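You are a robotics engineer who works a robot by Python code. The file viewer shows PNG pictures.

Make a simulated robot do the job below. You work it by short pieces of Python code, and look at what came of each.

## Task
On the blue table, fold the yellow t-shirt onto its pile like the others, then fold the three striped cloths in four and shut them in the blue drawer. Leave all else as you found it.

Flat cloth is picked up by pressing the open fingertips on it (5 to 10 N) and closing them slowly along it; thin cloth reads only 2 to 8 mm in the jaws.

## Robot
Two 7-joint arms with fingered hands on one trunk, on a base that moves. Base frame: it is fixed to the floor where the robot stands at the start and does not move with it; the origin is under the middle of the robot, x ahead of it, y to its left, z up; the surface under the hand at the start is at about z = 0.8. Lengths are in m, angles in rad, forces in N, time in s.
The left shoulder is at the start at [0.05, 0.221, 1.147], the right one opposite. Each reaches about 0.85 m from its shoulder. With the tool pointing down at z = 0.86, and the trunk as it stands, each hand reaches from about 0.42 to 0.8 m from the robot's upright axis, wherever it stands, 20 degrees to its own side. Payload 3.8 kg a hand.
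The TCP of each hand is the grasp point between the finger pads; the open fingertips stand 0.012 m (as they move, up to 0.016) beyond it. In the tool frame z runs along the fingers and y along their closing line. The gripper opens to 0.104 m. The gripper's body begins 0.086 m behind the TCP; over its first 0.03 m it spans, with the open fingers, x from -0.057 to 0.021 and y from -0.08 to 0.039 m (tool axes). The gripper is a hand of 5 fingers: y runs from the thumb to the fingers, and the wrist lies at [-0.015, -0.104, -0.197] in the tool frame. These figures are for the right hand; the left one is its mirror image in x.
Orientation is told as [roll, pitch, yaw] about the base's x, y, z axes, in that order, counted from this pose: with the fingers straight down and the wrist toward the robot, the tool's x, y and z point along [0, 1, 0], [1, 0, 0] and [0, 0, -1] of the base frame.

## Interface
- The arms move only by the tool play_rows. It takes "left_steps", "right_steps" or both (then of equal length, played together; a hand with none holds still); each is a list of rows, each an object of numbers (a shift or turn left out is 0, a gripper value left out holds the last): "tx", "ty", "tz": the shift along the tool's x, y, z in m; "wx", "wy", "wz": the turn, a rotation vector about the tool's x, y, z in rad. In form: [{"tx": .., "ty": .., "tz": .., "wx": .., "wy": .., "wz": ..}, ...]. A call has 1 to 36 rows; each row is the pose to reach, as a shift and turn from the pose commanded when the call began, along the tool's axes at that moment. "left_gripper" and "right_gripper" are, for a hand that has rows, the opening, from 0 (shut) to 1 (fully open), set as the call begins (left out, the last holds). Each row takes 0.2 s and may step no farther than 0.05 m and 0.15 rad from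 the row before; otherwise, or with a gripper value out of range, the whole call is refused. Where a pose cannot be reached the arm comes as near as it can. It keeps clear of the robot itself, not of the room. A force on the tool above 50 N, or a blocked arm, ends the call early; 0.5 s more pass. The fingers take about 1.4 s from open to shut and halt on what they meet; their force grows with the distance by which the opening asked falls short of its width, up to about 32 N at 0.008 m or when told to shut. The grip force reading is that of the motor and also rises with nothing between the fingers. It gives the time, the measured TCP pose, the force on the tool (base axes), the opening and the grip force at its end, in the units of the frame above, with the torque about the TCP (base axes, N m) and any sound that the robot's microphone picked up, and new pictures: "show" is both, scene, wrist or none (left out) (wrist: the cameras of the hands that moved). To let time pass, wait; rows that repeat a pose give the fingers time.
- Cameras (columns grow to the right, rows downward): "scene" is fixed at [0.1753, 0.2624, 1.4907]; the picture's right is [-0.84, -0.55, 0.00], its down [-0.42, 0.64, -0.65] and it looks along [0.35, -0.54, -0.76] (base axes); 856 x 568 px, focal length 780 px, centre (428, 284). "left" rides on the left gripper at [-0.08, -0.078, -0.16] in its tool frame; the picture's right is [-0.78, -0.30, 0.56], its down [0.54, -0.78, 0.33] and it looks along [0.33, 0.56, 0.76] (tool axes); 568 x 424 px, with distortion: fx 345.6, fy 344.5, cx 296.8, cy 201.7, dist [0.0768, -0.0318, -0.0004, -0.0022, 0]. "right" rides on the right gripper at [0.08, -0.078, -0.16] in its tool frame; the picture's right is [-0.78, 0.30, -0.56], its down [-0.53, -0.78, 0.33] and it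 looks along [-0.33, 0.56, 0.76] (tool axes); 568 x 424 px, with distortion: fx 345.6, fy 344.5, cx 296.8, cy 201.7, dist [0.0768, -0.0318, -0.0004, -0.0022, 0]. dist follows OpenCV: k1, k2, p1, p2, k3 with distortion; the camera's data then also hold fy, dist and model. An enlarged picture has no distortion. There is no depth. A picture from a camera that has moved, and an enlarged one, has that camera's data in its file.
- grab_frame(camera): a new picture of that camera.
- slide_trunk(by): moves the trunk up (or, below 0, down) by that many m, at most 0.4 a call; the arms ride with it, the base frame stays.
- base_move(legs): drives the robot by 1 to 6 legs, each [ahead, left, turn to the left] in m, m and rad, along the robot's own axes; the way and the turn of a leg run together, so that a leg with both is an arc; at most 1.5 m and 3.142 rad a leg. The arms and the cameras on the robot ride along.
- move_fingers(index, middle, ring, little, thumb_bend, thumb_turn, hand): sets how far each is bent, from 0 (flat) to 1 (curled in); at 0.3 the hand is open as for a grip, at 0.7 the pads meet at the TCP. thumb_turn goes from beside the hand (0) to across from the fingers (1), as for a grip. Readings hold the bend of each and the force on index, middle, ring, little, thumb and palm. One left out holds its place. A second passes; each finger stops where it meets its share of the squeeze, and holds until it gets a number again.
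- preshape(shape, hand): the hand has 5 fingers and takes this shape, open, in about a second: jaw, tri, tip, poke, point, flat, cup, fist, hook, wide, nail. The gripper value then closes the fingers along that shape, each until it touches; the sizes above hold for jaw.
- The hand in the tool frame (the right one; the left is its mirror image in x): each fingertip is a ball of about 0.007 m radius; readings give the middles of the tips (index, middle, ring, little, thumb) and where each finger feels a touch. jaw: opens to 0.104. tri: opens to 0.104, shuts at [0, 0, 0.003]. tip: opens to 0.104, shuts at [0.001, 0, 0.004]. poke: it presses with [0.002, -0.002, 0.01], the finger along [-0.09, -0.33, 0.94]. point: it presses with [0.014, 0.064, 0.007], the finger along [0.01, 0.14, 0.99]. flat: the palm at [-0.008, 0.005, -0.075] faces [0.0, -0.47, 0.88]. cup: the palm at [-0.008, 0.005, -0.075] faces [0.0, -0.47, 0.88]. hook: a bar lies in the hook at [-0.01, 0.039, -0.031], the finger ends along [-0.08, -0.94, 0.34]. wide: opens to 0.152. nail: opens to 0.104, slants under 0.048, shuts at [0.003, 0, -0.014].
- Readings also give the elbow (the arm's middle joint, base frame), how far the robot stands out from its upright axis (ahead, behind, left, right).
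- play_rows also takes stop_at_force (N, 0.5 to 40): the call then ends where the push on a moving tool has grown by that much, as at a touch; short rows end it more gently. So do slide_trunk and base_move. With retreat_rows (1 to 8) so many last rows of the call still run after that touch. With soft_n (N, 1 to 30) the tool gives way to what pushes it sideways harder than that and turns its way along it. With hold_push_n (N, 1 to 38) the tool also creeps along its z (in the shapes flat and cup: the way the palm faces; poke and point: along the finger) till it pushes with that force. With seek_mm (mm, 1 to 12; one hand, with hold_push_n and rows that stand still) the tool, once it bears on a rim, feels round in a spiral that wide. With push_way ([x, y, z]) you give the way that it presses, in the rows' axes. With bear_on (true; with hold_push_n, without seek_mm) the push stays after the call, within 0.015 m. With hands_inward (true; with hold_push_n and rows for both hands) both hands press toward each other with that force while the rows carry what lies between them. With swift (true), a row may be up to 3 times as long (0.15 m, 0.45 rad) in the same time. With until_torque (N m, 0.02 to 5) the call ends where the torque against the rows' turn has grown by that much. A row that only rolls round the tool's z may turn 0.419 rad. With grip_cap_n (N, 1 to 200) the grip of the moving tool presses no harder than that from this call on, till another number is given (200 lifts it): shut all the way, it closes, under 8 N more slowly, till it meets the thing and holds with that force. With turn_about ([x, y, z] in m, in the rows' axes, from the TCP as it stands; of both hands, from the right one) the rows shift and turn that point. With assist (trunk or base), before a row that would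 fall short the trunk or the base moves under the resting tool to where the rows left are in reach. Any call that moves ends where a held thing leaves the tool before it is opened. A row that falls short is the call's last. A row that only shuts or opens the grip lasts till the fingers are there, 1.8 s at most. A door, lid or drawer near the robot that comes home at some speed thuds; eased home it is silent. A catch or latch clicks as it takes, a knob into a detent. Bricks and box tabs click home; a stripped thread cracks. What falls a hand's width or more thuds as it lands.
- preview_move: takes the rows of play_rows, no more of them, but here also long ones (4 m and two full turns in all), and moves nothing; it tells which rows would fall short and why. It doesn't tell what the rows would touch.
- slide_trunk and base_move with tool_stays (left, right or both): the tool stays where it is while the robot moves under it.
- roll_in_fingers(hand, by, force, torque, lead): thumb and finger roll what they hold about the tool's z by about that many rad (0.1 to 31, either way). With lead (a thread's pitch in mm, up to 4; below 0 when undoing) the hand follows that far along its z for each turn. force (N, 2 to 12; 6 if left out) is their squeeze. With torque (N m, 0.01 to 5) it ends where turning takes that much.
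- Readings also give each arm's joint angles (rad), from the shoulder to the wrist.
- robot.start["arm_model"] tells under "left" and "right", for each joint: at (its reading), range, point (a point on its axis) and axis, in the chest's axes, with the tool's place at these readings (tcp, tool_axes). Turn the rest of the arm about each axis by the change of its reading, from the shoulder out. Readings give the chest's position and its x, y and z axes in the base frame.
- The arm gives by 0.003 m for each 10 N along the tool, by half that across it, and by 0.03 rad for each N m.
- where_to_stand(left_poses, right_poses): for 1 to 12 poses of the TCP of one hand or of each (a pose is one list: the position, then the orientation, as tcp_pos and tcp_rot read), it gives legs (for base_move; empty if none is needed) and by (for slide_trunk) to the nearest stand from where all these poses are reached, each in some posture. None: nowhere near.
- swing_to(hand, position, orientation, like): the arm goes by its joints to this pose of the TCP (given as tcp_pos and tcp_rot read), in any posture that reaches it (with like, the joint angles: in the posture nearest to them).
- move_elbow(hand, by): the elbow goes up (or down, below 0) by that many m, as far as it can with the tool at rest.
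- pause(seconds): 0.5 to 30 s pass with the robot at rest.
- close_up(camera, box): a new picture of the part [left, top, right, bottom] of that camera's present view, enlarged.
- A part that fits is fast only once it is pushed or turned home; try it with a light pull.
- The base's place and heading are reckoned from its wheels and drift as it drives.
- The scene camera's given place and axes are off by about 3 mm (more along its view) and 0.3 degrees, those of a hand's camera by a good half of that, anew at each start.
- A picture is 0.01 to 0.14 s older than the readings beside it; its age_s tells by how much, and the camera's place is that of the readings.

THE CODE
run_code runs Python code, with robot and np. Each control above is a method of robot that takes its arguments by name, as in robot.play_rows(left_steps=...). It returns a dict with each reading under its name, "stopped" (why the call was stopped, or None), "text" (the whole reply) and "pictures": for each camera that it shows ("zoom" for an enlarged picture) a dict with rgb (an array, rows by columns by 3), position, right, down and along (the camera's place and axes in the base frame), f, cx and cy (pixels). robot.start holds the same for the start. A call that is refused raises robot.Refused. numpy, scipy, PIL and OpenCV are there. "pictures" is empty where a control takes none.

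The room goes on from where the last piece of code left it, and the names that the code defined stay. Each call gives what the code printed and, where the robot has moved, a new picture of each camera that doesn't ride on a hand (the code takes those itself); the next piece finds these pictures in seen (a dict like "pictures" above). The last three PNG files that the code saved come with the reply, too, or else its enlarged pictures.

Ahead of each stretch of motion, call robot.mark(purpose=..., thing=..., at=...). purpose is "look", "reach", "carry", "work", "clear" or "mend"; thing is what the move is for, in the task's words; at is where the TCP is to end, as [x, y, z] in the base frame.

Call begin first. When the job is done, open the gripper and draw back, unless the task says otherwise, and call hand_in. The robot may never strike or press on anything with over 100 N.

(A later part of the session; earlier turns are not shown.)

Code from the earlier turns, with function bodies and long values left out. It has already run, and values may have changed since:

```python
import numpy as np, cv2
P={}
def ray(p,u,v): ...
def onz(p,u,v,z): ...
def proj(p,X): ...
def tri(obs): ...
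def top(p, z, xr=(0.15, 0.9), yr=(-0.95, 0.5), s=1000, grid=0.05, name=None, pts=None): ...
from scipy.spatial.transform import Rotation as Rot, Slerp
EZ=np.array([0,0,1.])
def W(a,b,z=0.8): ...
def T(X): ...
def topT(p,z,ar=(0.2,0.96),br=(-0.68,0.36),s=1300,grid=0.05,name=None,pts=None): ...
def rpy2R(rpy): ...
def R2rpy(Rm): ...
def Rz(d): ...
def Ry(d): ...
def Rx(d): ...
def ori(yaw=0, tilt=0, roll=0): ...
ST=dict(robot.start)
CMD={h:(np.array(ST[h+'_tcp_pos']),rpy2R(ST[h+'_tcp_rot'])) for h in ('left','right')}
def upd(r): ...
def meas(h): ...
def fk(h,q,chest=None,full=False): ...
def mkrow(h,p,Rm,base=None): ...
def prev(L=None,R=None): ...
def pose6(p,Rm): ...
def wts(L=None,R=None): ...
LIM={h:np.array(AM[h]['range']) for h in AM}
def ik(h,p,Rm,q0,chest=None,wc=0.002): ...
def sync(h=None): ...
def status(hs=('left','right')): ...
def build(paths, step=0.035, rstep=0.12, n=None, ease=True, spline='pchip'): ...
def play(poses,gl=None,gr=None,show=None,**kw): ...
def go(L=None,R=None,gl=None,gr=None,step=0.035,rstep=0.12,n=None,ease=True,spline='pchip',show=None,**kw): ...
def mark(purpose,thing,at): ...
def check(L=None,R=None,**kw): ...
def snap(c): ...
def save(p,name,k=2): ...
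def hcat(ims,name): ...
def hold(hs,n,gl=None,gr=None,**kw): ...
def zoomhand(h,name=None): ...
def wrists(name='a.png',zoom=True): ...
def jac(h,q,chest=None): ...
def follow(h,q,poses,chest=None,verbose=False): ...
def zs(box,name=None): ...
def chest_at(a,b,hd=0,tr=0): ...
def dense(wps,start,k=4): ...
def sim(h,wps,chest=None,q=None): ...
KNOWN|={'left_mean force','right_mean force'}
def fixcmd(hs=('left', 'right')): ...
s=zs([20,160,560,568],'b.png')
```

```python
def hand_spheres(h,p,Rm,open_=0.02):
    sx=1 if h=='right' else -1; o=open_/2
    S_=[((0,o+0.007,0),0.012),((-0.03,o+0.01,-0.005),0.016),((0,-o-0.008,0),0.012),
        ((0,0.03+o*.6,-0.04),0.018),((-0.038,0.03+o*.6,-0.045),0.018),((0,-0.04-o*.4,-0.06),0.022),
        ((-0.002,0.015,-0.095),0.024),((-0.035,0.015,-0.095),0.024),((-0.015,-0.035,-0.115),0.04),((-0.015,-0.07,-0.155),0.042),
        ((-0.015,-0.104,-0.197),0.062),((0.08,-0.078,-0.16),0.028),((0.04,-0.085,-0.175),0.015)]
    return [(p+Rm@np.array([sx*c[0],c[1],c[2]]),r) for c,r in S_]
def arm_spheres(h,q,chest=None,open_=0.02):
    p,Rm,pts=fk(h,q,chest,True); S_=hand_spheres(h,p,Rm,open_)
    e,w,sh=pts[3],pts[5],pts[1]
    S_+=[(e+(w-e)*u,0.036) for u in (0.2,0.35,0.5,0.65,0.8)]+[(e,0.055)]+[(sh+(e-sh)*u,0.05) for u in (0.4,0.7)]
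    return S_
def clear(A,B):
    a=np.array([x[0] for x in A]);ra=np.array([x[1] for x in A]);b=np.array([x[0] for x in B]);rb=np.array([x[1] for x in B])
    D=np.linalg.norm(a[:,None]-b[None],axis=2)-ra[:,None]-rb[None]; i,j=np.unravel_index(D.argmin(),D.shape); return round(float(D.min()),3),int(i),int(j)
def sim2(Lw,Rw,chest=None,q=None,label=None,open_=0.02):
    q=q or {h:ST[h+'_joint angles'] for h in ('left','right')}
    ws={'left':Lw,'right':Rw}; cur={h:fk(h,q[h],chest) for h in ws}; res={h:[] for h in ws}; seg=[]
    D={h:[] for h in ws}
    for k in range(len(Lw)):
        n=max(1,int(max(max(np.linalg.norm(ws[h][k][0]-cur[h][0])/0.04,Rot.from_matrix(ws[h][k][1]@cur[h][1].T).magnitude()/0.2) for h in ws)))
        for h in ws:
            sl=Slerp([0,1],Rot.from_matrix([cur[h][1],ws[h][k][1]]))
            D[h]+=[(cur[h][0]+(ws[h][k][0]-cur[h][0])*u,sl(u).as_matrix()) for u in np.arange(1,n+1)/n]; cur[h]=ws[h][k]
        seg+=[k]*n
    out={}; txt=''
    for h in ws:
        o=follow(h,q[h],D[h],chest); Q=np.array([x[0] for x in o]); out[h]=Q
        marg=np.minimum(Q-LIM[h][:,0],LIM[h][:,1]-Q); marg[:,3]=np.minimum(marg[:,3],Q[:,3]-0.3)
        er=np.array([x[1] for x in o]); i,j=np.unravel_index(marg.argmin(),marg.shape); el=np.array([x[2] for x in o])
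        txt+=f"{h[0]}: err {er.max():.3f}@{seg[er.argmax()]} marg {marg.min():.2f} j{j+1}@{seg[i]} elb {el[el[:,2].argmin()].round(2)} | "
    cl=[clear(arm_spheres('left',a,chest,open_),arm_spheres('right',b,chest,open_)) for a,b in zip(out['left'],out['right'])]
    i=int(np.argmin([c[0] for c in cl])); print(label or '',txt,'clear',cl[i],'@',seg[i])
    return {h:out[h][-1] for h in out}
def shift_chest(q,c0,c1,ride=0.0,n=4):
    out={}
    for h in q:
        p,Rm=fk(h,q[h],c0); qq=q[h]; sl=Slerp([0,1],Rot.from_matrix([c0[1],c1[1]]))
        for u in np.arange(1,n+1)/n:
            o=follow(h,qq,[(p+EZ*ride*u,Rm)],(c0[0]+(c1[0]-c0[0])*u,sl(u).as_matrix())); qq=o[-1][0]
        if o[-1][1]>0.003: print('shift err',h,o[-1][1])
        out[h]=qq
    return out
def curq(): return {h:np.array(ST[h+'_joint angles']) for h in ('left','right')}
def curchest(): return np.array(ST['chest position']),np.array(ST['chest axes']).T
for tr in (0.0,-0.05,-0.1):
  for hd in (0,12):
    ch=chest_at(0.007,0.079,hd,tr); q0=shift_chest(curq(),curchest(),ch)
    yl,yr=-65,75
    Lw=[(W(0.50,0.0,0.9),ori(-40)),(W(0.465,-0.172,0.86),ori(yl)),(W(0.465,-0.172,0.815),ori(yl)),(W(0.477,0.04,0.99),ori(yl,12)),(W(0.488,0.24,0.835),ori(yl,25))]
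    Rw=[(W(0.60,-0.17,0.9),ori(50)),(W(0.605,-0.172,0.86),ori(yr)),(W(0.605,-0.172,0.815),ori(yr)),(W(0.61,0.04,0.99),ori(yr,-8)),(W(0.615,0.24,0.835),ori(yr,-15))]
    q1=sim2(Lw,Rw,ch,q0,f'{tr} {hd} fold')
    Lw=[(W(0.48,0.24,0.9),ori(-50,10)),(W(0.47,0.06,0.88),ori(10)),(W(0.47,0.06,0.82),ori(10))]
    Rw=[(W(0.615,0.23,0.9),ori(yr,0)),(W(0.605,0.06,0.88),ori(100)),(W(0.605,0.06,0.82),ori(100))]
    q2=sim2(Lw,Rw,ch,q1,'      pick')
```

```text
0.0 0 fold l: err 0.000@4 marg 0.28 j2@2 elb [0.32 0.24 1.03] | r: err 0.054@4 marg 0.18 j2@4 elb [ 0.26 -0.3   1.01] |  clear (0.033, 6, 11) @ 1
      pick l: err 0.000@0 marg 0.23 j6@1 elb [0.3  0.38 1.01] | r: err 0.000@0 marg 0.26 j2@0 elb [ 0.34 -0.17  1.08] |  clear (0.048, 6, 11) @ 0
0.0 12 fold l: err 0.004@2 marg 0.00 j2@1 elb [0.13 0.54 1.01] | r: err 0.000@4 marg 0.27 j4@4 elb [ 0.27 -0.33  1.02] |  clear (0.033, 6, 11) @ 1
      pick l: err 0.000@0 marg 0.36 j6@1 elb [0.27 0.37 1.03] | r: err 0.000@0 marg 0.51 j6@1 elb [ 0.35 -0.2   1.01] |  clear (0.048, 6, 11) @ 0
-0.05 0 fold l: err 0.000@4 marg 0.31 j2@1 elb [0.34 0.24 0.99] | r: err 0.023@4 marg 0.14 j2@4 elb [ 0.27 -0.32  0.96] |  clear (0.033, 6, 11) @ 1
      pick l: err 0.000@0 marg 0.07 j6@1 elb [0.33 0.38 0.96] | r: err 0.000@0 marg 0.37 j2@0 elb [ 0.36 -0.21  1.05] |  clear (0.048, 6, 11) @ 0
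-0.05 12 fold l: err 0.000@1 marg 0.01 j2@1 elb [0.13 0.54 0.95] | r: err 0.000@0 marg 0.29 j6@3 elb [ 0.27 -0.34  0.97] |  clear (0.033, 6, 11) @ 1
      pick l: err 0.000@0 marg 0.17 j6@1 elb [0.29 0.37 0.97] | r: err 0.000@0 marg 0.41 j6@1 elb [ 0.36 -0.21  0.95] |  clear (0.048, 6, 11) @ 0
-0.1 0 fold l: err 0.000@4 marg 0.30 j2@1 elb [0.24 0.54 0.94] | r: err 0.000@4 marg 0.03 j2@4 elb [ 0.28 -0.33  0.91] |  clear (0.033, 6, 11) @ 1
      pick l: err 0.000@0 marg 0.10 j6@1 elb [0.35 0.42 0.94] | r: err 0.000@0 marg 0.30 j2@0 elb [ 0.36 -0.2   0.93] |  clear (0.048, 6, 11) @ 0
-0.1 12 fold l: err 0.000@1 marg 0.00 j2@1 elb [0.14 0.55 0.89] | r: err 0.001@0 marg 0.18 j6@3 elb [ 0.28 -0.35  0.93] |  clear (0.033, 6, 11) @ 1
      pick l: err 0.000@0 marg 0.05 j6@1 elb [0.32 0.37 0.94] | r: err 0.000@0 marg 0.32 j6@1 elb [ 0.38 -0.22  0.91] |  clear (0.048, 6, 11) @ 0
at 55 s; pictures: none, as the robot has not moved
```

```python
status()
for (b0,hd,tr) in [(0.079,0,-0.08),(0.079,6,-0.04),(0.079,6,-0.02),(0.05,8,-0.03),(0.079,8,0.0)]:
    ch=chest_at(0.007,b0,hd,tr); q0=shift_chest(curq(),curchest(),ch)
    yl,yr=-60,70
    Lw=[(W(0.50,0.0,0.9),ori(-40)),(W(0.468,-0.168,0.86),ori(yl)),(W(0.468,-0.168,0.815),ori(yl)),(W(0.477,0.04,0.99),ori(yl,12)),(W(0.488,0.235,0.835),ori(yl,25))]
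    Rw=[(W(0.60,-0.17,0.9),ori(50)),(W(0.603,-0.168,0.86),ori(yr)),(W(0.603,-0.168,0.815),ori(yr)),(W(0.608,0.04,0.99),ori(yr,-5)),(W(0.613,0.235,0.835),ori(yr,-10))]
    q1=sim2(Lw,Rw,ch,q0,f'{b0} {hd} {tr} L near')
    Lw=[(W(0.60,0.0,0.9),ori(-40)),(W(0.603,-0.168,0.86),ori(yl)),(W(0.603,-0.168,0.815),ori(yl)),(W(0.608,0.04,0.99),ori(yl,12)),(W(0.613,0.235,0.835),ori(yl,25))]
    Rw=[(W(0.49,-0.17,0.9),ori(50)),(W(0.468,-0.168,0.86),ori(yr)),(W(0.468,-0.168,0.815),ori(yr)),(W(0.477,0.04,0.99),ori(yr,-10)),(W(0.488,0.235,0.835),ori(yr,-20))]
    q1=sim2(Lw,Rw,ch,q0,f'{b0} {hd} {tr} L far ')
```

```text
left T [0.601  0.1501 0.8992] cmd [0.6  0.15 0.9 ] yaw/tilt/roll [ 0. -8. -0.] F [ 0.4 -0.1  0.2] w 0.0266 gf 0.0 ff [0.0, 0.0, 0.0, 0.0, 0.1, 0.0] q [1.279, 0.456, -1.292, 1.408, 0.817, -1.3, 0.935]
right T [ 0.5348 -0.15    0.8993] cmd [ 0.535 -0.15   0.9  ] yaw/tilt/roll [ 0.  -8.4 -0. ] F [-0.6  0.1 -0.8] w 0.0285 gf 0.2 ff [0.1, 0.0, 0.0, 0.1, 0.0, 0.1] q [0.77, 0.841, -0.714, 1.824, 0.747, -1.403, 0.674]
t 55.4 stopped None base [0.0073 0.0789] 0.38 chest [0.0013 0.0755 1.203 ] bow 5.1 [-0.275, 0.181]
0.079 0 -0.08 L near l: err 0.000@4 marg 0.29 j4@4 elb [0.36 0.25 0.97] | r: err 0.000@4 marg 0.17 j2@4 elb [ 0.27 -0.33  0.92] |  clear (0.025, 6, 11) @ 1
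0.079 0 -0.08 L far  l: err 0.000@1 marg 0.07 j2@2 elb [0.23 0.52 0.93] | r: err 0.000@0 marg 0.17 j6@3 elb [ 0.22 -0.37  0.93] |  clear (0.002, 11, 6) @ 4
0.079 6 -0.04 L near l: err 0.000@4 marg 0.17 j2@1 elb [0.13 0.57 0.99] | r: err 0.000@4 marg 0.33 j2@4 elb [ 0.26 -0.33  0.97] |  clear (0.025, 6, 11) @ 1
0.079 6 -0.04 L far  l: err 0.810@4 marg -0.27 j4@2 elb [0.33 0.36 1.04] | r: err 0.000@0 marg 0.26 j6@3 elb [ 0.36 -0.13  0.99] |  clear (0.029, 11, 6) @ 1
0.079 6 -0.02 L near l: err 0.000@4 marg 0.16 j2@2 elb [0.13 0.56 1.01] | r: err 0.000@4 marg 0.29 j2@4 elb [ 0.26 -0.33  0.99] |  clear (0.025, 6, 11) @ 1
0.079 6 -0.02 L far  l: err 0.075@1 marg 0.01 j2@1 elb [0.23 0.5  1.01] | r: err 0.000@0 marg 0.30 j6@3 elb [ 0.35 -0.13  1.  ] |  clear (0.002, 11, 6) @ 4
0.05 8 -0.03 L near l: err 0.000@4 marg 0.23 j2@1 elb [0.11 0.53 1.  ] | r: err 0.000@4 marg 0.26 j2@4 elb [ 0.27 -0.36  0.98] |  clear (0.025, 6, 11) @ 1
0.05 8 -0.03 L far  l: err 0.233@2 marg 0.01 j2@3 elb [0.21 0.45 0.95] | r: err 0.000@0 marg 0.27 j6@3 elb [ 0.29 -0.35  0.99] |  clear (0.002, 11, 6) @ 4
0.079 8 0.0 L near l: err 0.000@3 marg 0.10 j2@2 elb [0.12 0.55 1.02] | r: err 0.000@4 marg 0.31 j2@4 elb [ 0.26 -0.33  1.01] |  clear (0.025, 6, 11) @ 1
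0.079 8 0.0 L far  l: err 0.550@1 marg 0.06 j2@3 elb [0.25 0.36 0.97] | r: err 0.000@0 marg 0.35 j6@3 elb [ 0.35 -0.13  1.01] |  clear (0.002, 11, 6) @ 4
at 55 s; pictures: none, as the robot has not moved
```

```python
ch=chest_at(0.007,0.079,0,-0.08); q0=shift_chest(curq(),curchest(),ch)
oL=ori(-78,-8); oR=ori(82,4,0)
Lw=[(W(0.50,0.0,0.9),ori(-45,-8)),(W(0.468,-0.16,0.855),oL),(W(0.468,-0.16,0.815),oL),(W(0.477,0.03,0.97),ori(-75,10)),(W(0.488,0.222,0.835),ori(-72,25))]
Rw=[(W(0.585,-0.17,0.9),ori(50)),(W(0.597,-0.16,0.855),oR),(W(0.597,-0.16,0.815),oR),(W(0.602,0.03,0.97),ori(78,-3)),(W(0.607,0.222,0.835),ori(72,-12))]
q1=sim2(Lw,Rw,ch,q0,'fold',open_=0.04)
hcat([topT(P['left'],0.808,ar=(0.4,0.7),br=(0.0,0.3),s=2000),topT(P['right'],0.808,ar=(0.4,0.7),br=(-0.25,0.05),s=2000)],'c.png')
```

```text
fold l: err 0.000@4 marg 0.23 j2@1 elb [0.23 0.53 0.94] | r: err 0.000@4 marg 0.21 j2@4 elb [ 0.28 -0.32  0.92] |  clear (0.032, 7, 11) @ 1
at 55 s; pictures: c.png
```

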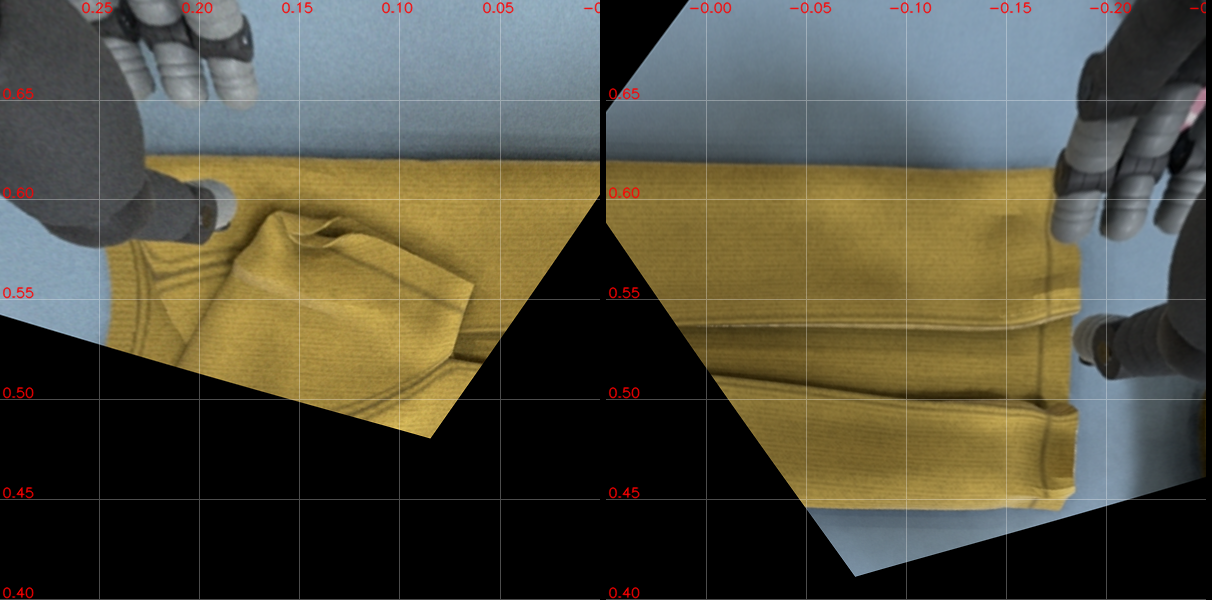

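```python
mark('reach','yellow t-shirt',W(0.464,-0.165,0.85))
r=upd(robot.slide_trunk(by=-0.13,tool_stays='both')); sync()
Lw=[(W(0.50,0.0,0.9),ori(-45,-8)),(W(0.464,-0.165,0.85),oL)]
Rw=[(W(0.578,-0.165,0.9),ori(48)),(W(0.590,-0.163,0.85),oR)]
check(L=Lw,R=Rw)
go(L=Lw,R=Rw,gl=0.35,gr=0.35,step=0.04); status(); print(T(ST['left_elbow']),T(ST['right_elbow']))
wrists('a.png',False)
def tipsT(h):
    p,Rm=meas(h); return T(p+np.array(ST[h+'_fingertips'])@Rm.T)
hcat([topT(P['left'],0.806,ar=(0.38,0.66),br=(-0.3,-0.02),s=2000,pts=tipsT('left')),topT(P['right'],0.806,ar=(0.38,0.66),br=(-0.3,-0.02),s=2000,pts=tipsT('right'))],'c.png')
```

```text
14 rows; every row is in reach
left T [ 0.4643 -0.1656  0.8491] cmd [ 0.464 -0.165  0.85 ] yaw/tilt/roll [-77.9  -7.8  -0.1] F [-0.4  0.2  0.2] w 0.0357 gf 0.0 ff [0.1, 0.1, 0.0, 0.0, 0.0, 0.1] q [1.67, -0.157, -1.393, 1.239, 1.361, -1.201, 0.0]
right T [ 0.59   -0.1635  0.8484] cmd [ 0.59  -0.163  0.85 ] yaw/tilt/roll [82.   3.8  0. ] F [2.1 2.9 0.2] w 0.0372 gf 0.2 ff [0.0, 0.0, 0.0, 0.0, 0.1, 0.1] q [1.124, 0.73, -0.475, 1.365, 1.571, -1.641, -1.051]
t 61.4 stopped None base [0.0073 0.0789] 0.38 chest [0.0478 0.0757 1.0671] bow 14.4 [-0.145, 0.311]
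[0.3667 0.2249 1.0189] [ 0.2804 -0.328   0.9321]
at 61 s; pictures: scene, a.png, c.png
```

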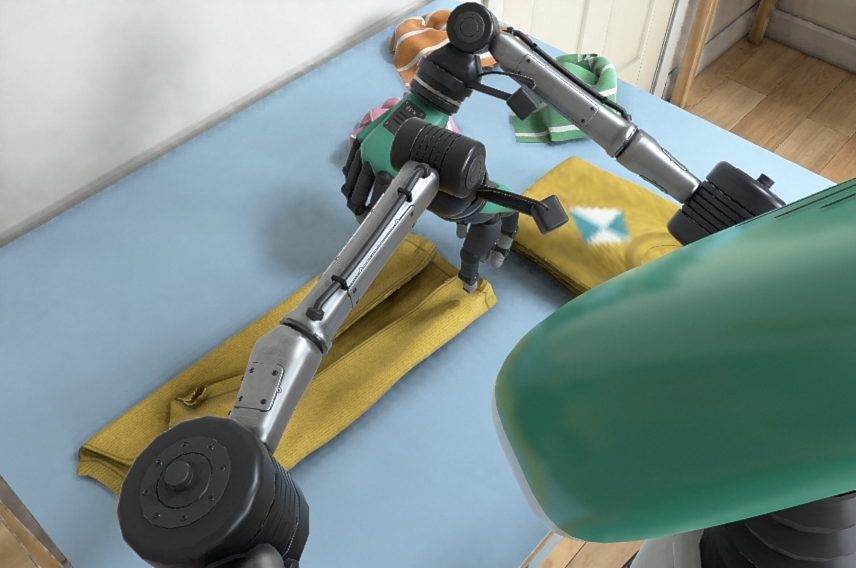

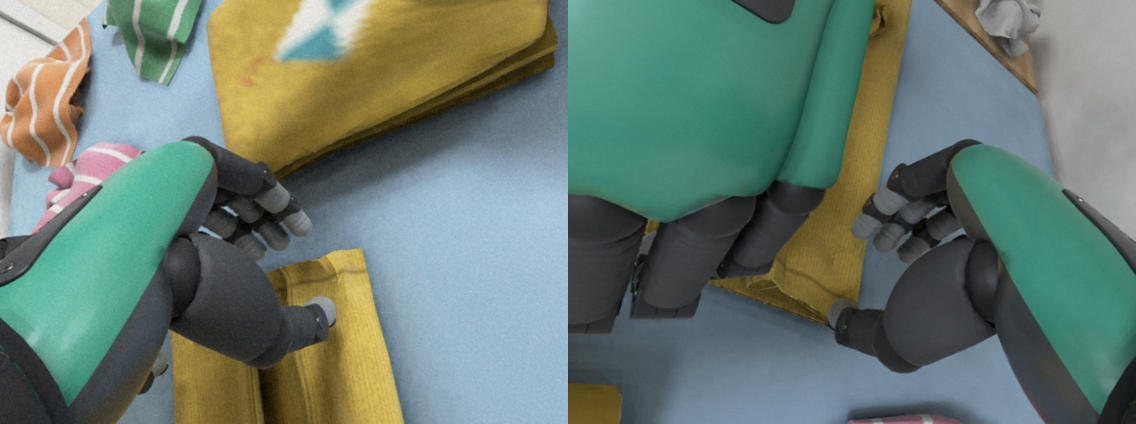

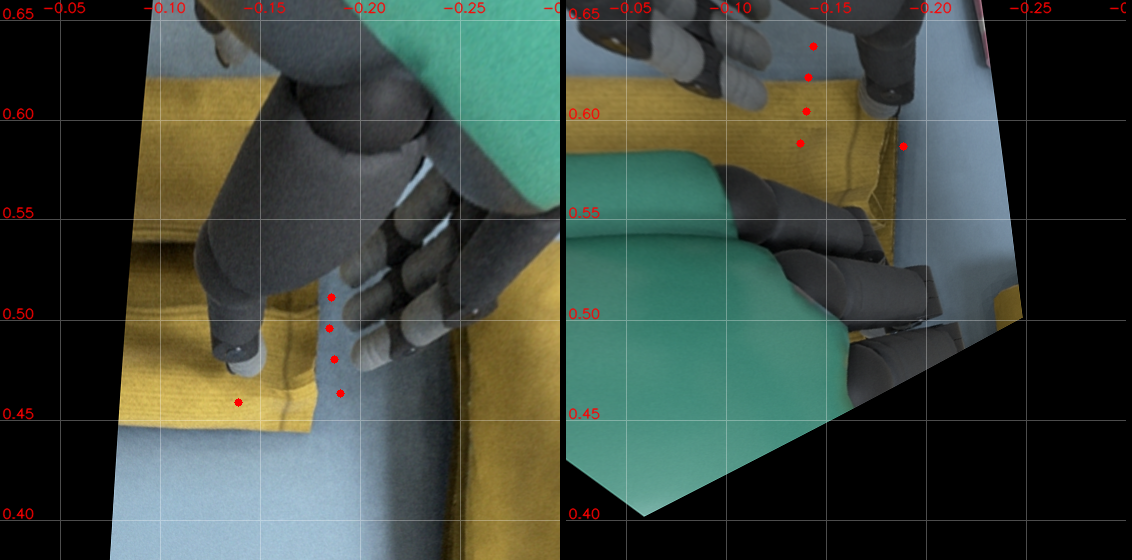

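```python
def pinch(hs,push=7,n0=4,n1=5,n2=3,cap=22):
    g=dict(gl=0 if 'left' in hs else None,gr=0 if 'right' in hs else None)
    if n0: hold(hs,n0,hold_push_n=push); status(hs)
    hold(hs,n1,hold_push_n=push,grip_cap_n=7,**g)
    hold(hs,n2,hold_push_n=push-1,grip_cap_n=cap,**g); status(hs); fixcmd(hs)
KNOWN|={'left_touch','right_touch'}
mark('reach','yellow t-shirt',W(0.464,-0.162,0.815))
go(L=[(W(0.464,-0.162,0.822),oL)],R=[(W(0.594,-0.164,0.821),oR)],step=0.015)
mark('work','yellow t-shirt',W(0.464,-0.162,0.815))
pinch(['left','right']); wrists()
```

```text
left T [ 0.4643 -0.1617  0.8137] cmd [ 0.4643 -0.1617  0.8137] yaw/tilt/roll [-77.7  -7.5  -0.1] F [ 0.5 -0.2  6.2] w 0.0361 gf 0.0 ff [5.2, 0.7, 0.0, 0.0, 0.1, 0.0] q [1.703, -0.129, -1.536, 1.251, 1.438, -1.066, 0.014]
right T [ 0.5936 -0.1633  0.8106] cmd [ 0.5936 -0.1633  0.8106] yaw/tilt/roll [82.   3.8 -0.1] F [1.8 2.3 5.9] w 0.0365 gf 0.1 ff [0.0, 0.1, 0.1, 0.0, 2.8, 0.0] q [1.075, 0.714, -0.489, 1.326, 1.546, -1.587, -1.115]
t 64.1 stopped None base [0.0073 0.0789] 0.38 chest [0.047  0.0762 1.0666] bow 14.4 [-0.145, 0.311]
left T [ 0.4631 -0.1608  0.8116] cmd [ 0.4631 -0.1608  0.8116] yaw/tilt/roll [-77.9  -7.7   0. ] F [0.2 0.1 4.3] w 0.0 gf 21.6 ff [0.0, 0.1, 0.0, 0.1, 0.1, 0.1] q [1.702, -0.129, -1.539, 1.255, 1.435, -1.068, 0.016]
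right T [ 0.5942 -0.163   0.8117] cmd [ 0.5942 -0.163   0.8117] yaw/tilt/roll [82.   4.  -0.2] F [2.1 2.9 6.1] w 0.0 gf 21.9 ff [0.0, 0.1, 0.0, 0.1, 0.0, 0.0] q [1.077, 0.714, -0.487, 1.326, 1.548, -1.588, -1.115]
t 66.9 stopped None base [0.0072 0.0789] 0.38 chest [0.047  0.0763 1.0664] bow 14.4 [-0.145, 0.311]
at 67 s; pictures: scene, a.png
```

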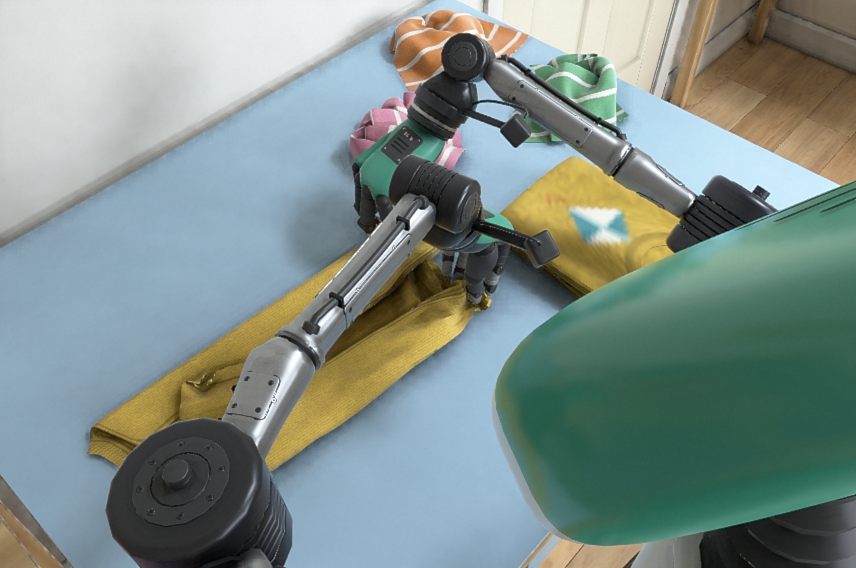

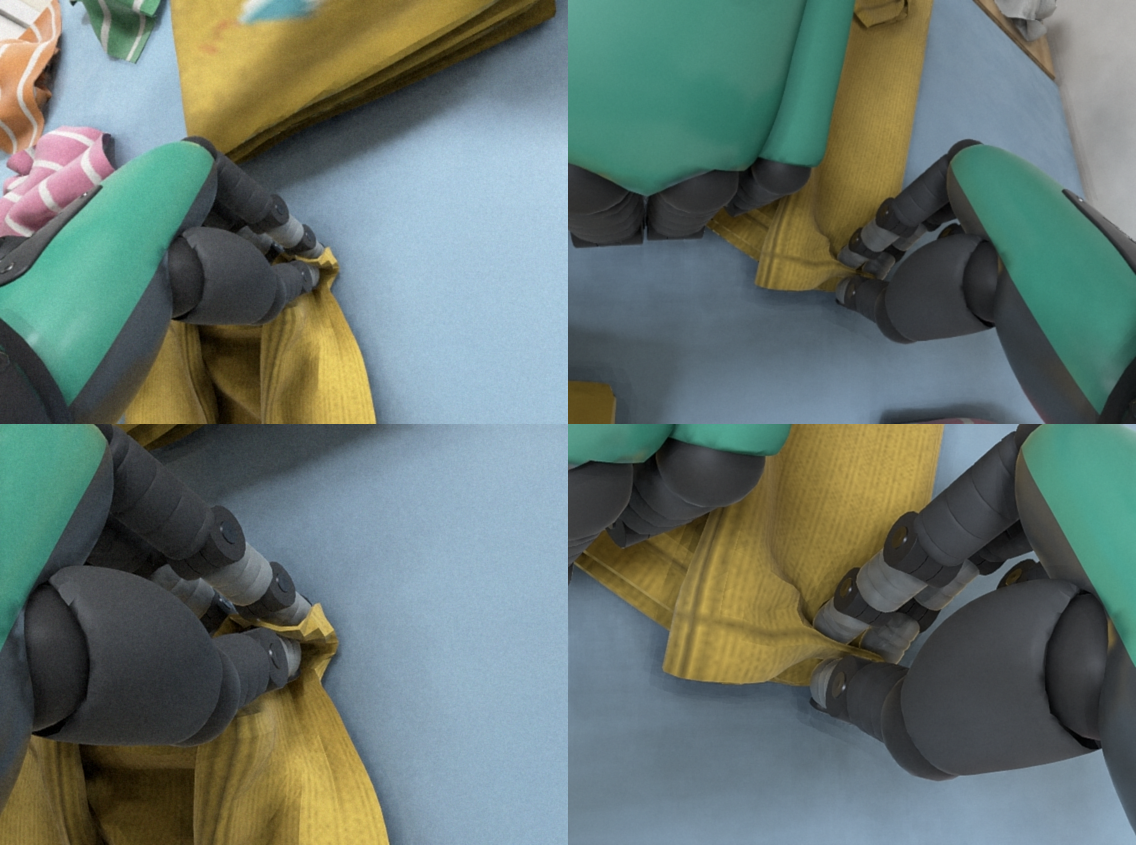

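```python
s=snap('scene'); print(T(onz(s,88,453,0.804)),T(onz(s,91,430,0.808)),T(onz(s,79,473,0.804)))
Lw=[(W(0.465,-0.135,0.865),ori(-78,-4)),(W(0.472,0.02,0.965),ori(-76,10)),(W(0.481,0.15,0.92),ori(-74,20)),(W(0.485,0.19,0.868),ori(-74,25))]
Rw=[(W(0.595,-0.136,0.865),ori(82,2)),(W(0.601,0.02,0.965),ori(78,-4)),(W(0.607,0.15,0.92),ori(75,-10)),(W(0.609,0.19,0.868),ori(74,-13))]
sim2(Lw,Rw); check(L=Lw,R=Rw)
mark('work','yellow t-shirt',W(0.486,0.205,0.835))
go(L=Lw,R=Rw,step=0.028); status(); wrists(); zs([20,200,480,568],'b.png');
```

```text
[0.6209 0.2431 0.804 ] [0.6382 0.2276 0.808 ] [0.6085 0.2605 0.804 ]
 l: err 0.000@3 marg 0.41 j2@0 elb [0.19 0.57 1.  ] | r: err 0.000@3 marg 0.28 j2@3 elb [ 0.3  -0.31  0.94] |  clear (0.034, 7, 11) @ 0
15 rows; every row is in reach
left T [0.4858 0.1884 0.8699] cmd [0.485 0.19  0.868] yaw/tilt/roll [-73.9  24.7   0.1] F [-0.1  0.1  0.2] w 0.0 gf 21.3 ff [0.0, 0.1, 0.1, 0.0, 0.0, 0.0] q [1.21, 1.23, -1.04, 2.046, 2.105, -0.744, -0.862]
right T [0.6096 0.1902 0.8677] cmd [0.609 0.19  0.868] yaw/tilt/roll [ 74.1 -13.1   0.1] F [ 1.2  2.6 -0.3] w 0.0 gf 21.8 ff [0.1, 0.0, 0.1, 0.1, 0.1, 0.0] q [1.681, -0.068, -1.164, 0.853, 1.358, -1.4, -0.431]
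t 71.8 stopped None base [0.0073 0.0789] 0.38 chest [0.0484 0.076  1.0662] bow 14.5 [-0.145, 0.311]
at 72 s; pictures: scene, a.png, b.png
```

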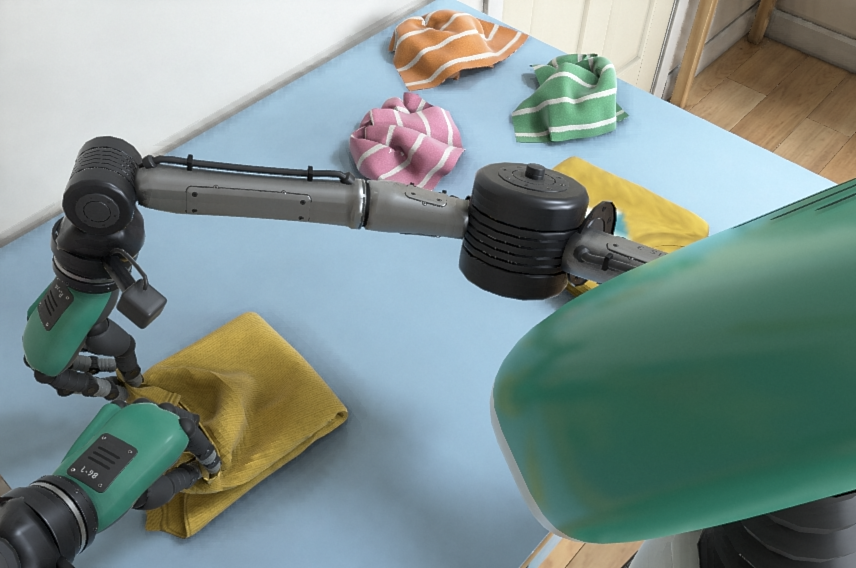

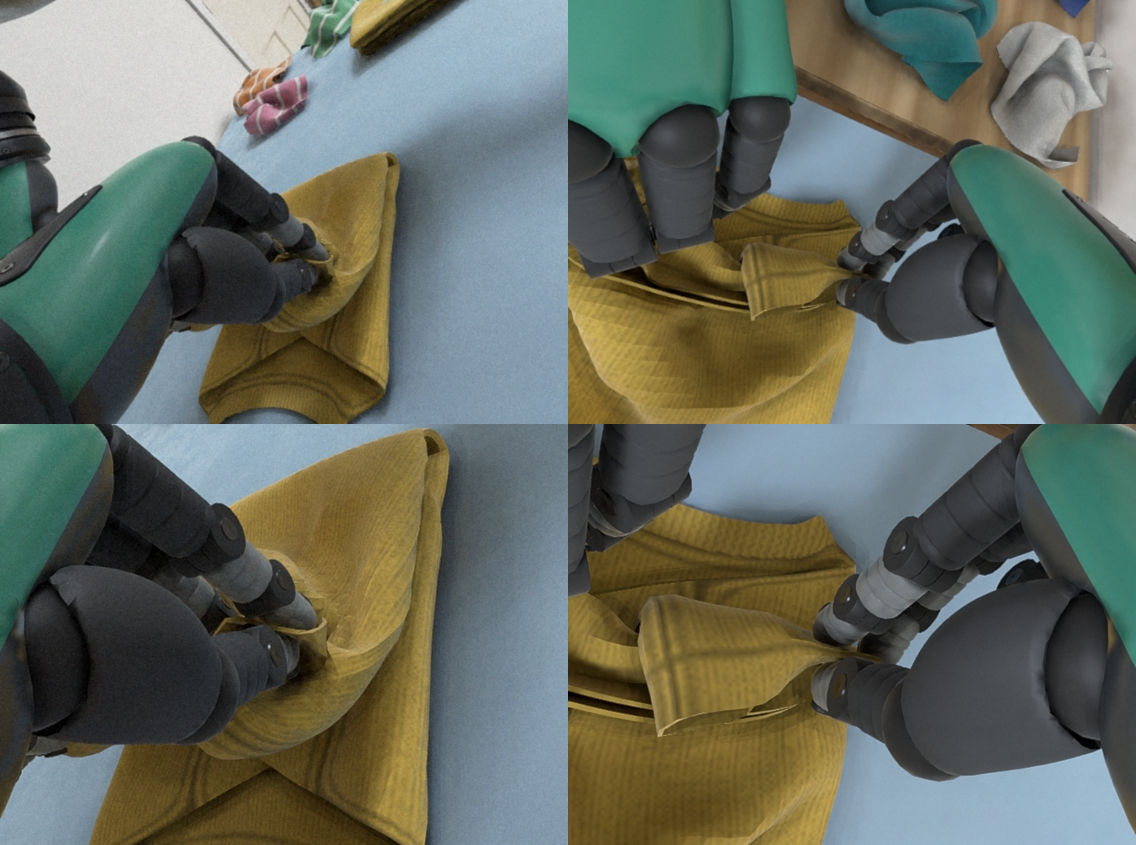

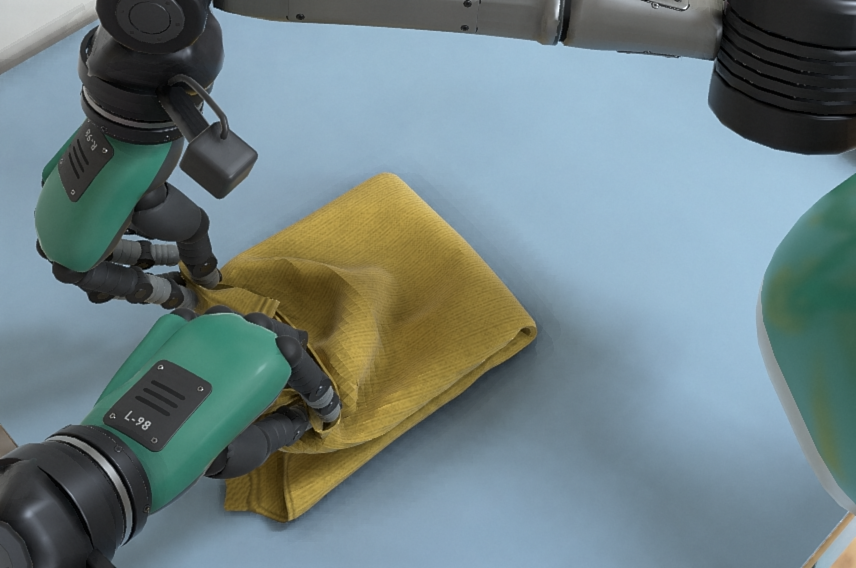

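```python
s=zs([20,200,480,568])
hcat([topT(s,0.812,ar=(0.38,0.72),br=(-0.05,0.3),s=1600,pts=[T(meas('left')[0]),T(meas('right')[0])]),topT(P['left'],0.808,ar=(0.38,0.72),br=(-0.05,0.3),s=1600),topT(P['right'],0.804,ar=(0.38,0.72),br=(-0.05,0.3),s=1600)],'a.png')
```

```text
at 72 s; pictures: a.png
```

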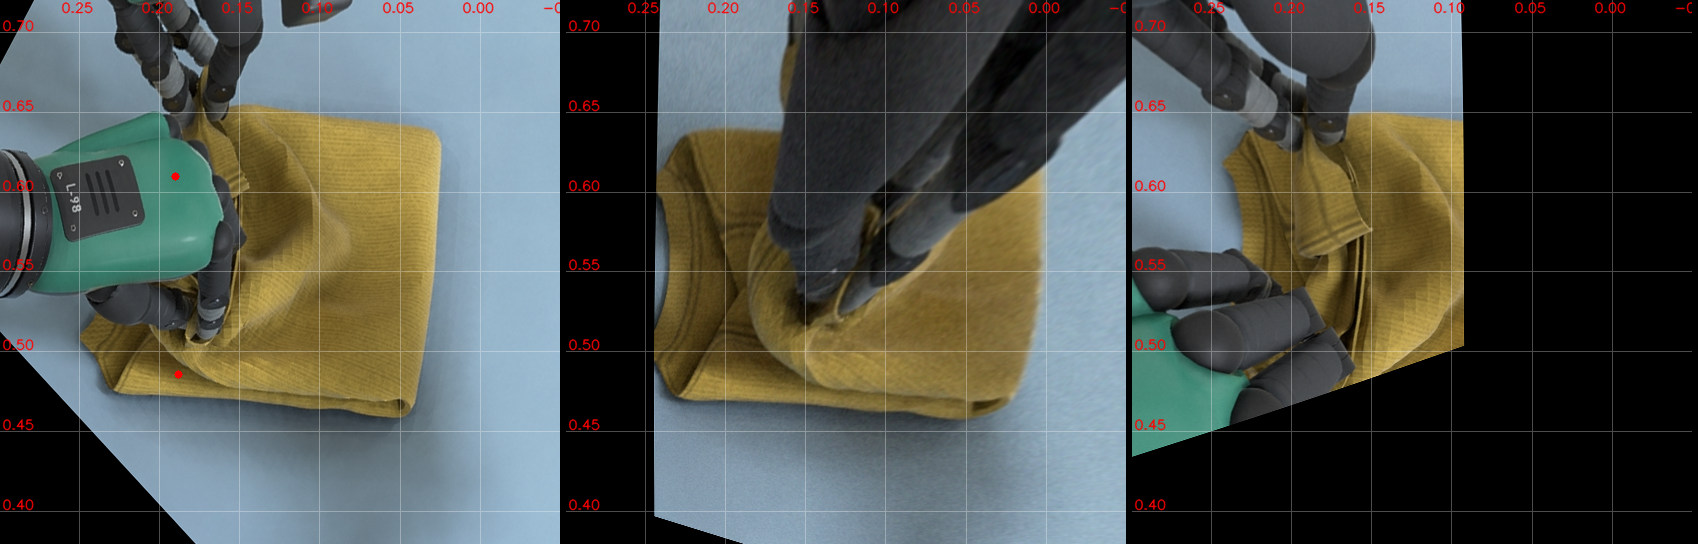

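```python
Lw=[(W(0.479,0.204,0.848),ori(-76,27)),(W(0.478,0.207,0.828),ori(-78,28))]
Rw=[(W(0.619,0.208,0.848),ori(76,-14)),(W(0.621,0.212,0.826),ori(78,-15))]
Lc=[(W(0.478,0.24,0.835),ori(-78,20)),(W(0.478,0.245,0.885),ori(-65,10))]
Rc=[(W(0.619,0.243,0.835),ori(78,-8)),(W(0.615,0.235,0.89),ori(80,0))]
sim2(Lw+Lc,Rw+Rc); check(L=Lw+Lc,R=Rw+Rc)
go(L=Lw,R=Rw,step=0.015); status()
s=zs([20,200,480,568],'b.png')
mark('clear','yellow t-shirt',Lc[-1][0])
go(L=[(W(0.478,0.209,0.832),ori(-78,28))],R=[(W(0.621,0.213,0.828),ori(78,-15))],n=2,ease=False,gl=0.25,gr=0.25)
go(L=Lc,R=Rc,step=0.02); status(); wrists('a.png',False); s=zs([20,200,480,568],'c.png')
```

```text
l: err 0.000@3 marg 0.40 j4@3 elb [0.18 0.57 0.99] | r: err 0.000@1 marg 0.12 j2@1 elb [ 0.37 -0.09  1.02] |  clear (0.046, 7, 11) @ 2
7 rows; every row is in reach
left T [0.4784 0.2066 0.8304] cmd [0.478 0.207 0.828] yaw/tilt/roll [-77.8  27.5  -0.2] F [-0.   0.1  1.5] w 0.0 gf 21.7 ff [0.0, 0.1, 0.0, 0.0, 0.0, 0.0] q [1.072, 1.246, -1.014, 1.97, 2.29, -0.771, -1.173]
right T [0.6218 0.2125 0.826 ] cmd [0.621 0.212 0.826] yaw/tilt/roll [ 77.8 -15.    0.4] F [0.7 2.5 0. ] w 0.0 gf 21.7 ff [0.0, 0.0, 0.0, 0.0, 0.0, 0.1] q [1.751, -0.288, -1.368, 0.424, 1.58, -1.297, -0.675]
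t 73.3 stopped None base [0.0073 0.0789] 0.38 chest [0.0487 0.076  1.0657] bow 14.6 [-0.145, 0.311]
  >> stopped in row 2 (right hand) : the held thing left the tool; the commanded pose is now the measured one
STOPPED stopped in row 2 (right hand): the held thing left the tool; the commanded pose is now the measured one
left T [0.4776 0.2108 0.8336] cmd [0.4776 0.2108 0.8336] yaw/tilt/roll [-77.8  27.2  -0.1] F [-0.2  0.1  0.5] w 0.022 gf 10.6 ff [0.0, 0.1, 0.0, 0.0, 0.0, 0.1] q [1.066, 1.258, -1.0, 1.974, 2.292, -0.782, -1.169]
right T [0.6212 0.2158 0.8286] cmd [0.6212 0.2158 0.8286] yaw/tilt/roll [ 77.8 -14.7   0.6] F [ 1.1  2.4 -0.4] w 0.027 gf 0.0 ff [0.1, 0.0, 0.0, 0.0, 0.0, 0.0] q [1.756, -0.311, -1.351, 0.386, 1.576, -1.3, -0.689]
t 75.2 stopped stopped in row 2 (right hand): the held thing left the tool; the commanded pose is now the measured one base [0.0073 0.0789] 0.38 chest [0.0487 0.0758 1.0657] bow 14.6 [-0.145, 0.312]
at 76 s; pictures: scene, b.png, a.png, c.png
```

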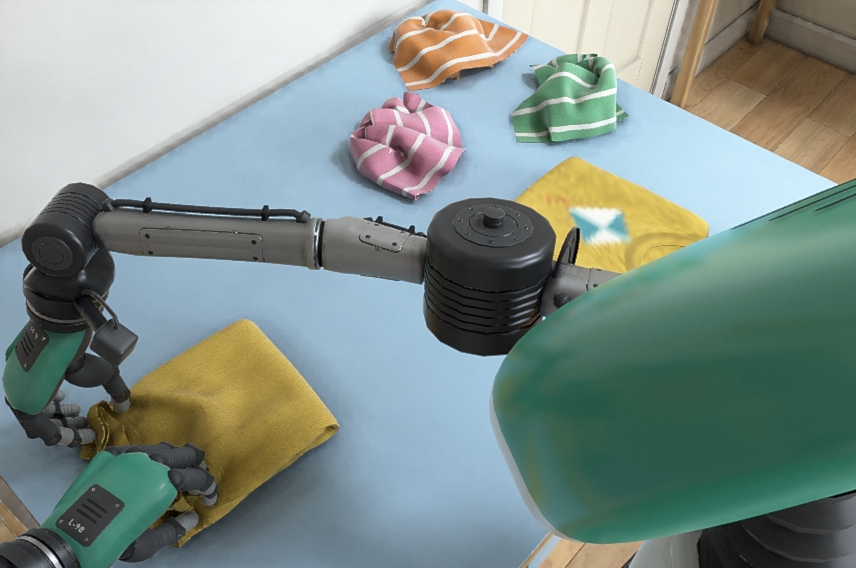

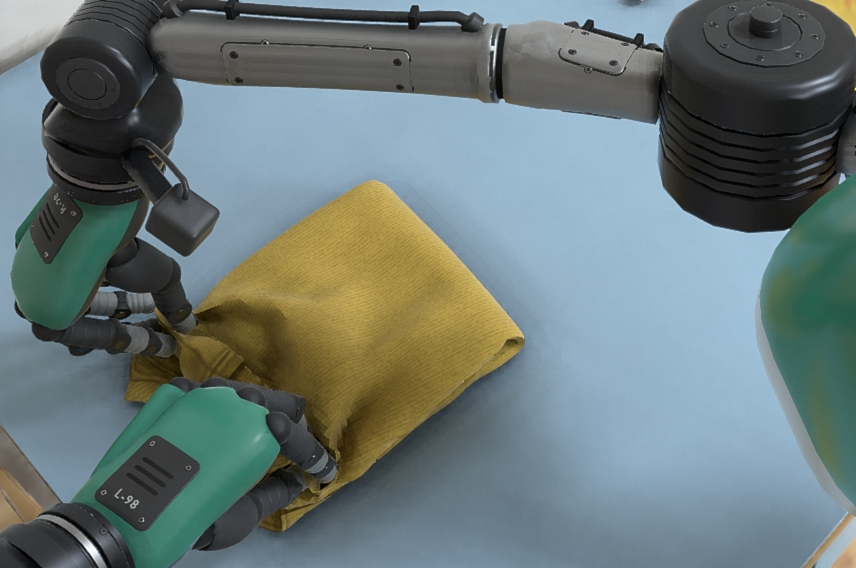

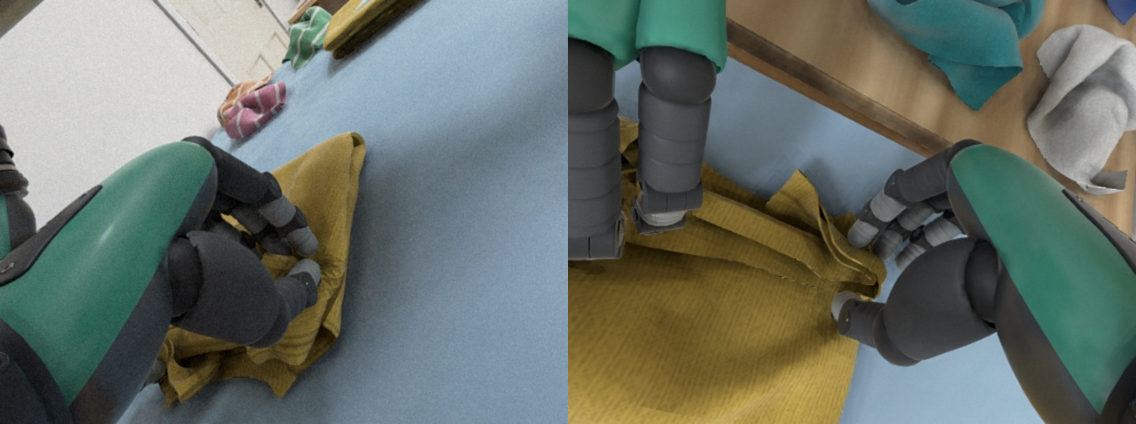

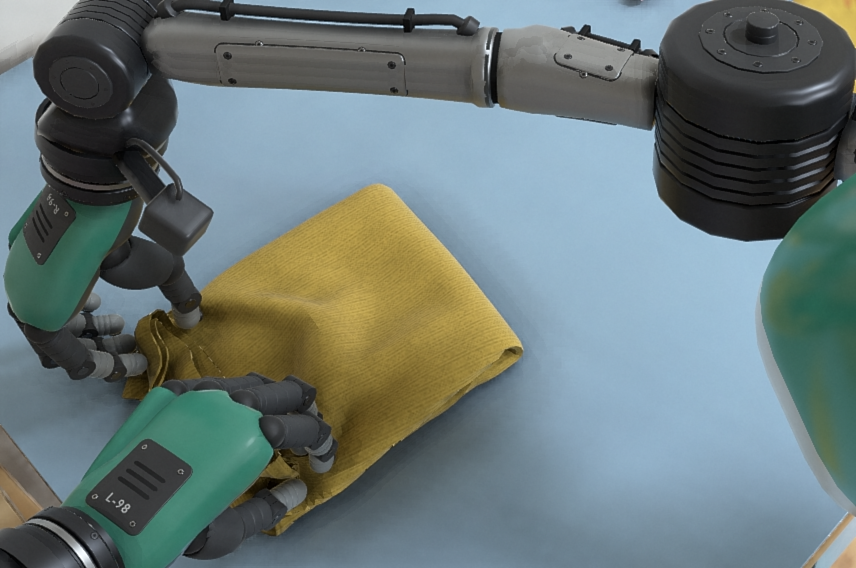

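```python
Lc=[(W(0.48,0.222,0.839),ori(-78,5)),(W(0.48,0.262,0.836),ori(-78,-8)),(W(0.478,0.255,0.89),ori(-60,-3))]
Rc=[(W(0.612,0.228,0.836),ori(80,0)),(W(0.606,0.268,0.836),ori(82,10)),(W(0.606,0.245,0.895),ori(84,5))]
sim2(Lc,Rc,open_=0.04); check(L=Lc,R=Rc)
mark('clear','yellow t-shirt',Lc[-1][0])
go(L=Lc,R=Rc,step=0.02,gl=0.33,gr=0.33); status(); wrists('a.png',False); s=zs([20,200,480,568],'c.png')
```

```text
l: err 0.000@0 marg 0.42 j4@2 elb [0.22 0.55 1.01] | r: err 0.000@0 marg 0.37 j2@1 elb [ 0.37 -0.11  0.99] |  clear (0.031, 6, 11) @ 1
10 rows; every row is in reach
left T [0.4788 0.2555 0.8904] cmd [0.478 0.255 0.89 ] yaw/tilt/roll [-59.7  -3.1   0.1] F [-0.3  0.1  0.2] w 0.0353 gf 0.1 ff [0.0, 0.0, 0.0, 0.0, 0.0, 0.0] q [1.482, 1.211, -1.077, 2.089, 1.674, -1.199, -0.216]
right T [0.606  0.2452 0.8951] cmd [0.606 0.245 0.895] yaw/tilt/roll [84.   5.2 -0.4] F [2.2 2.9 0.1] w 0.0346 gf 0.1 ff [0.1, 0.0, 0.0, 0.0, 0.0, 0.0] q [1.791, 0.007, -1.405, 0.911, 1.859, -1.063, -0.653]
t 78.8 stopped None base [0.0073 0.0789] 0.38 chest [0.0487 0.0761 1.0654] bow 14.6 [-0.145, 0.312]
at 79 s; pictures: scene, a.png, c.png
```

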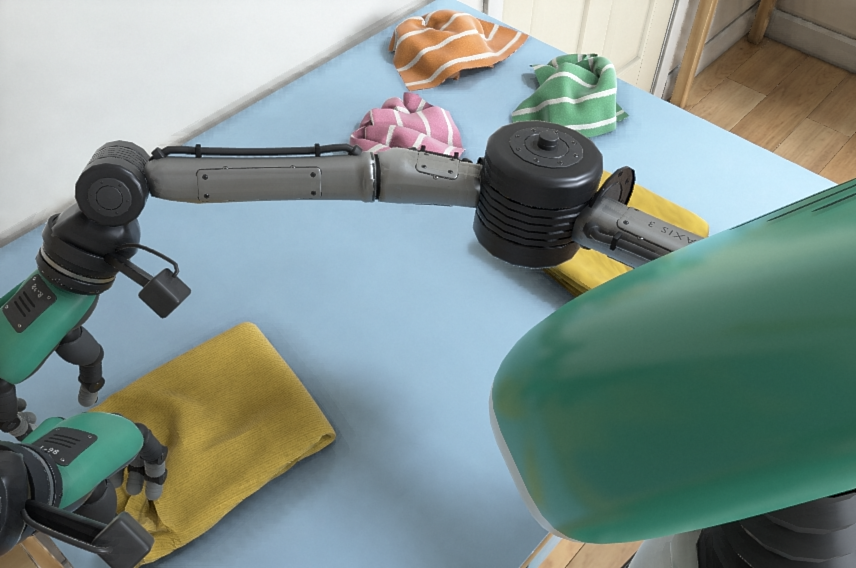

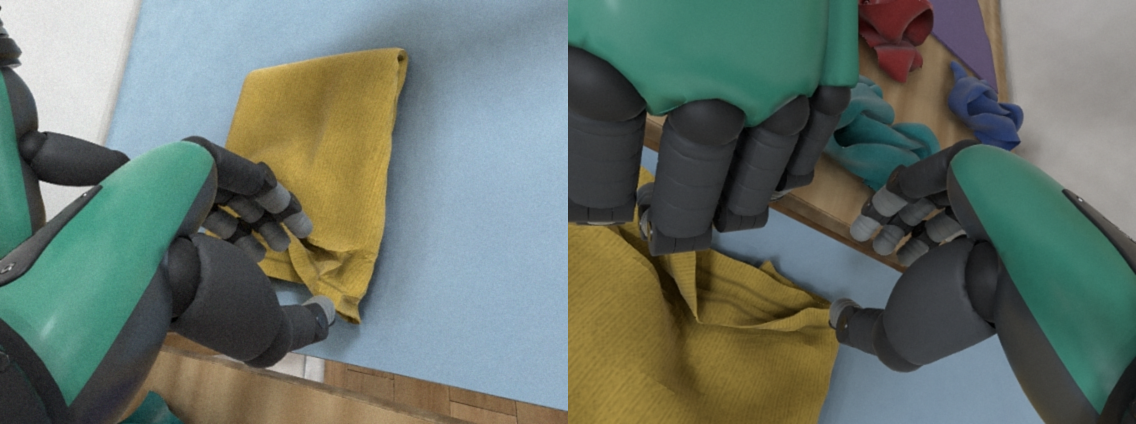

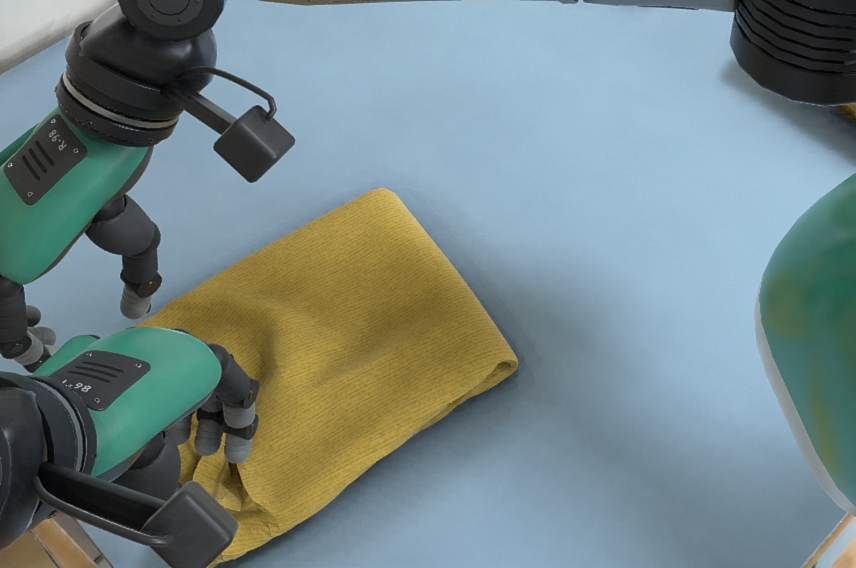

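```python
hcat([topT(s,0.815,ar=(0.38,0.72),br=(-0.02,0.33),s=1600),topT(P['left'],0.812,ar=(0.38,0.72),br=(-0.02,0.33),s=1600),topT(P['right'],0.812,ar=(0.38,0.72),br=(-0.02,0.33),s=1600)],'a.png')
c=robot.close_up(camera='left',box=[220,170,440,340])['pictures']['zoom']; d=robot.close_up(camera='right',box=[0,200,300,424])['pictures']['zoom']
hcat([c['rgb'],d['rgb']],'b.png')
```

```text
at 79 s; pictures: a.png, b.png
```

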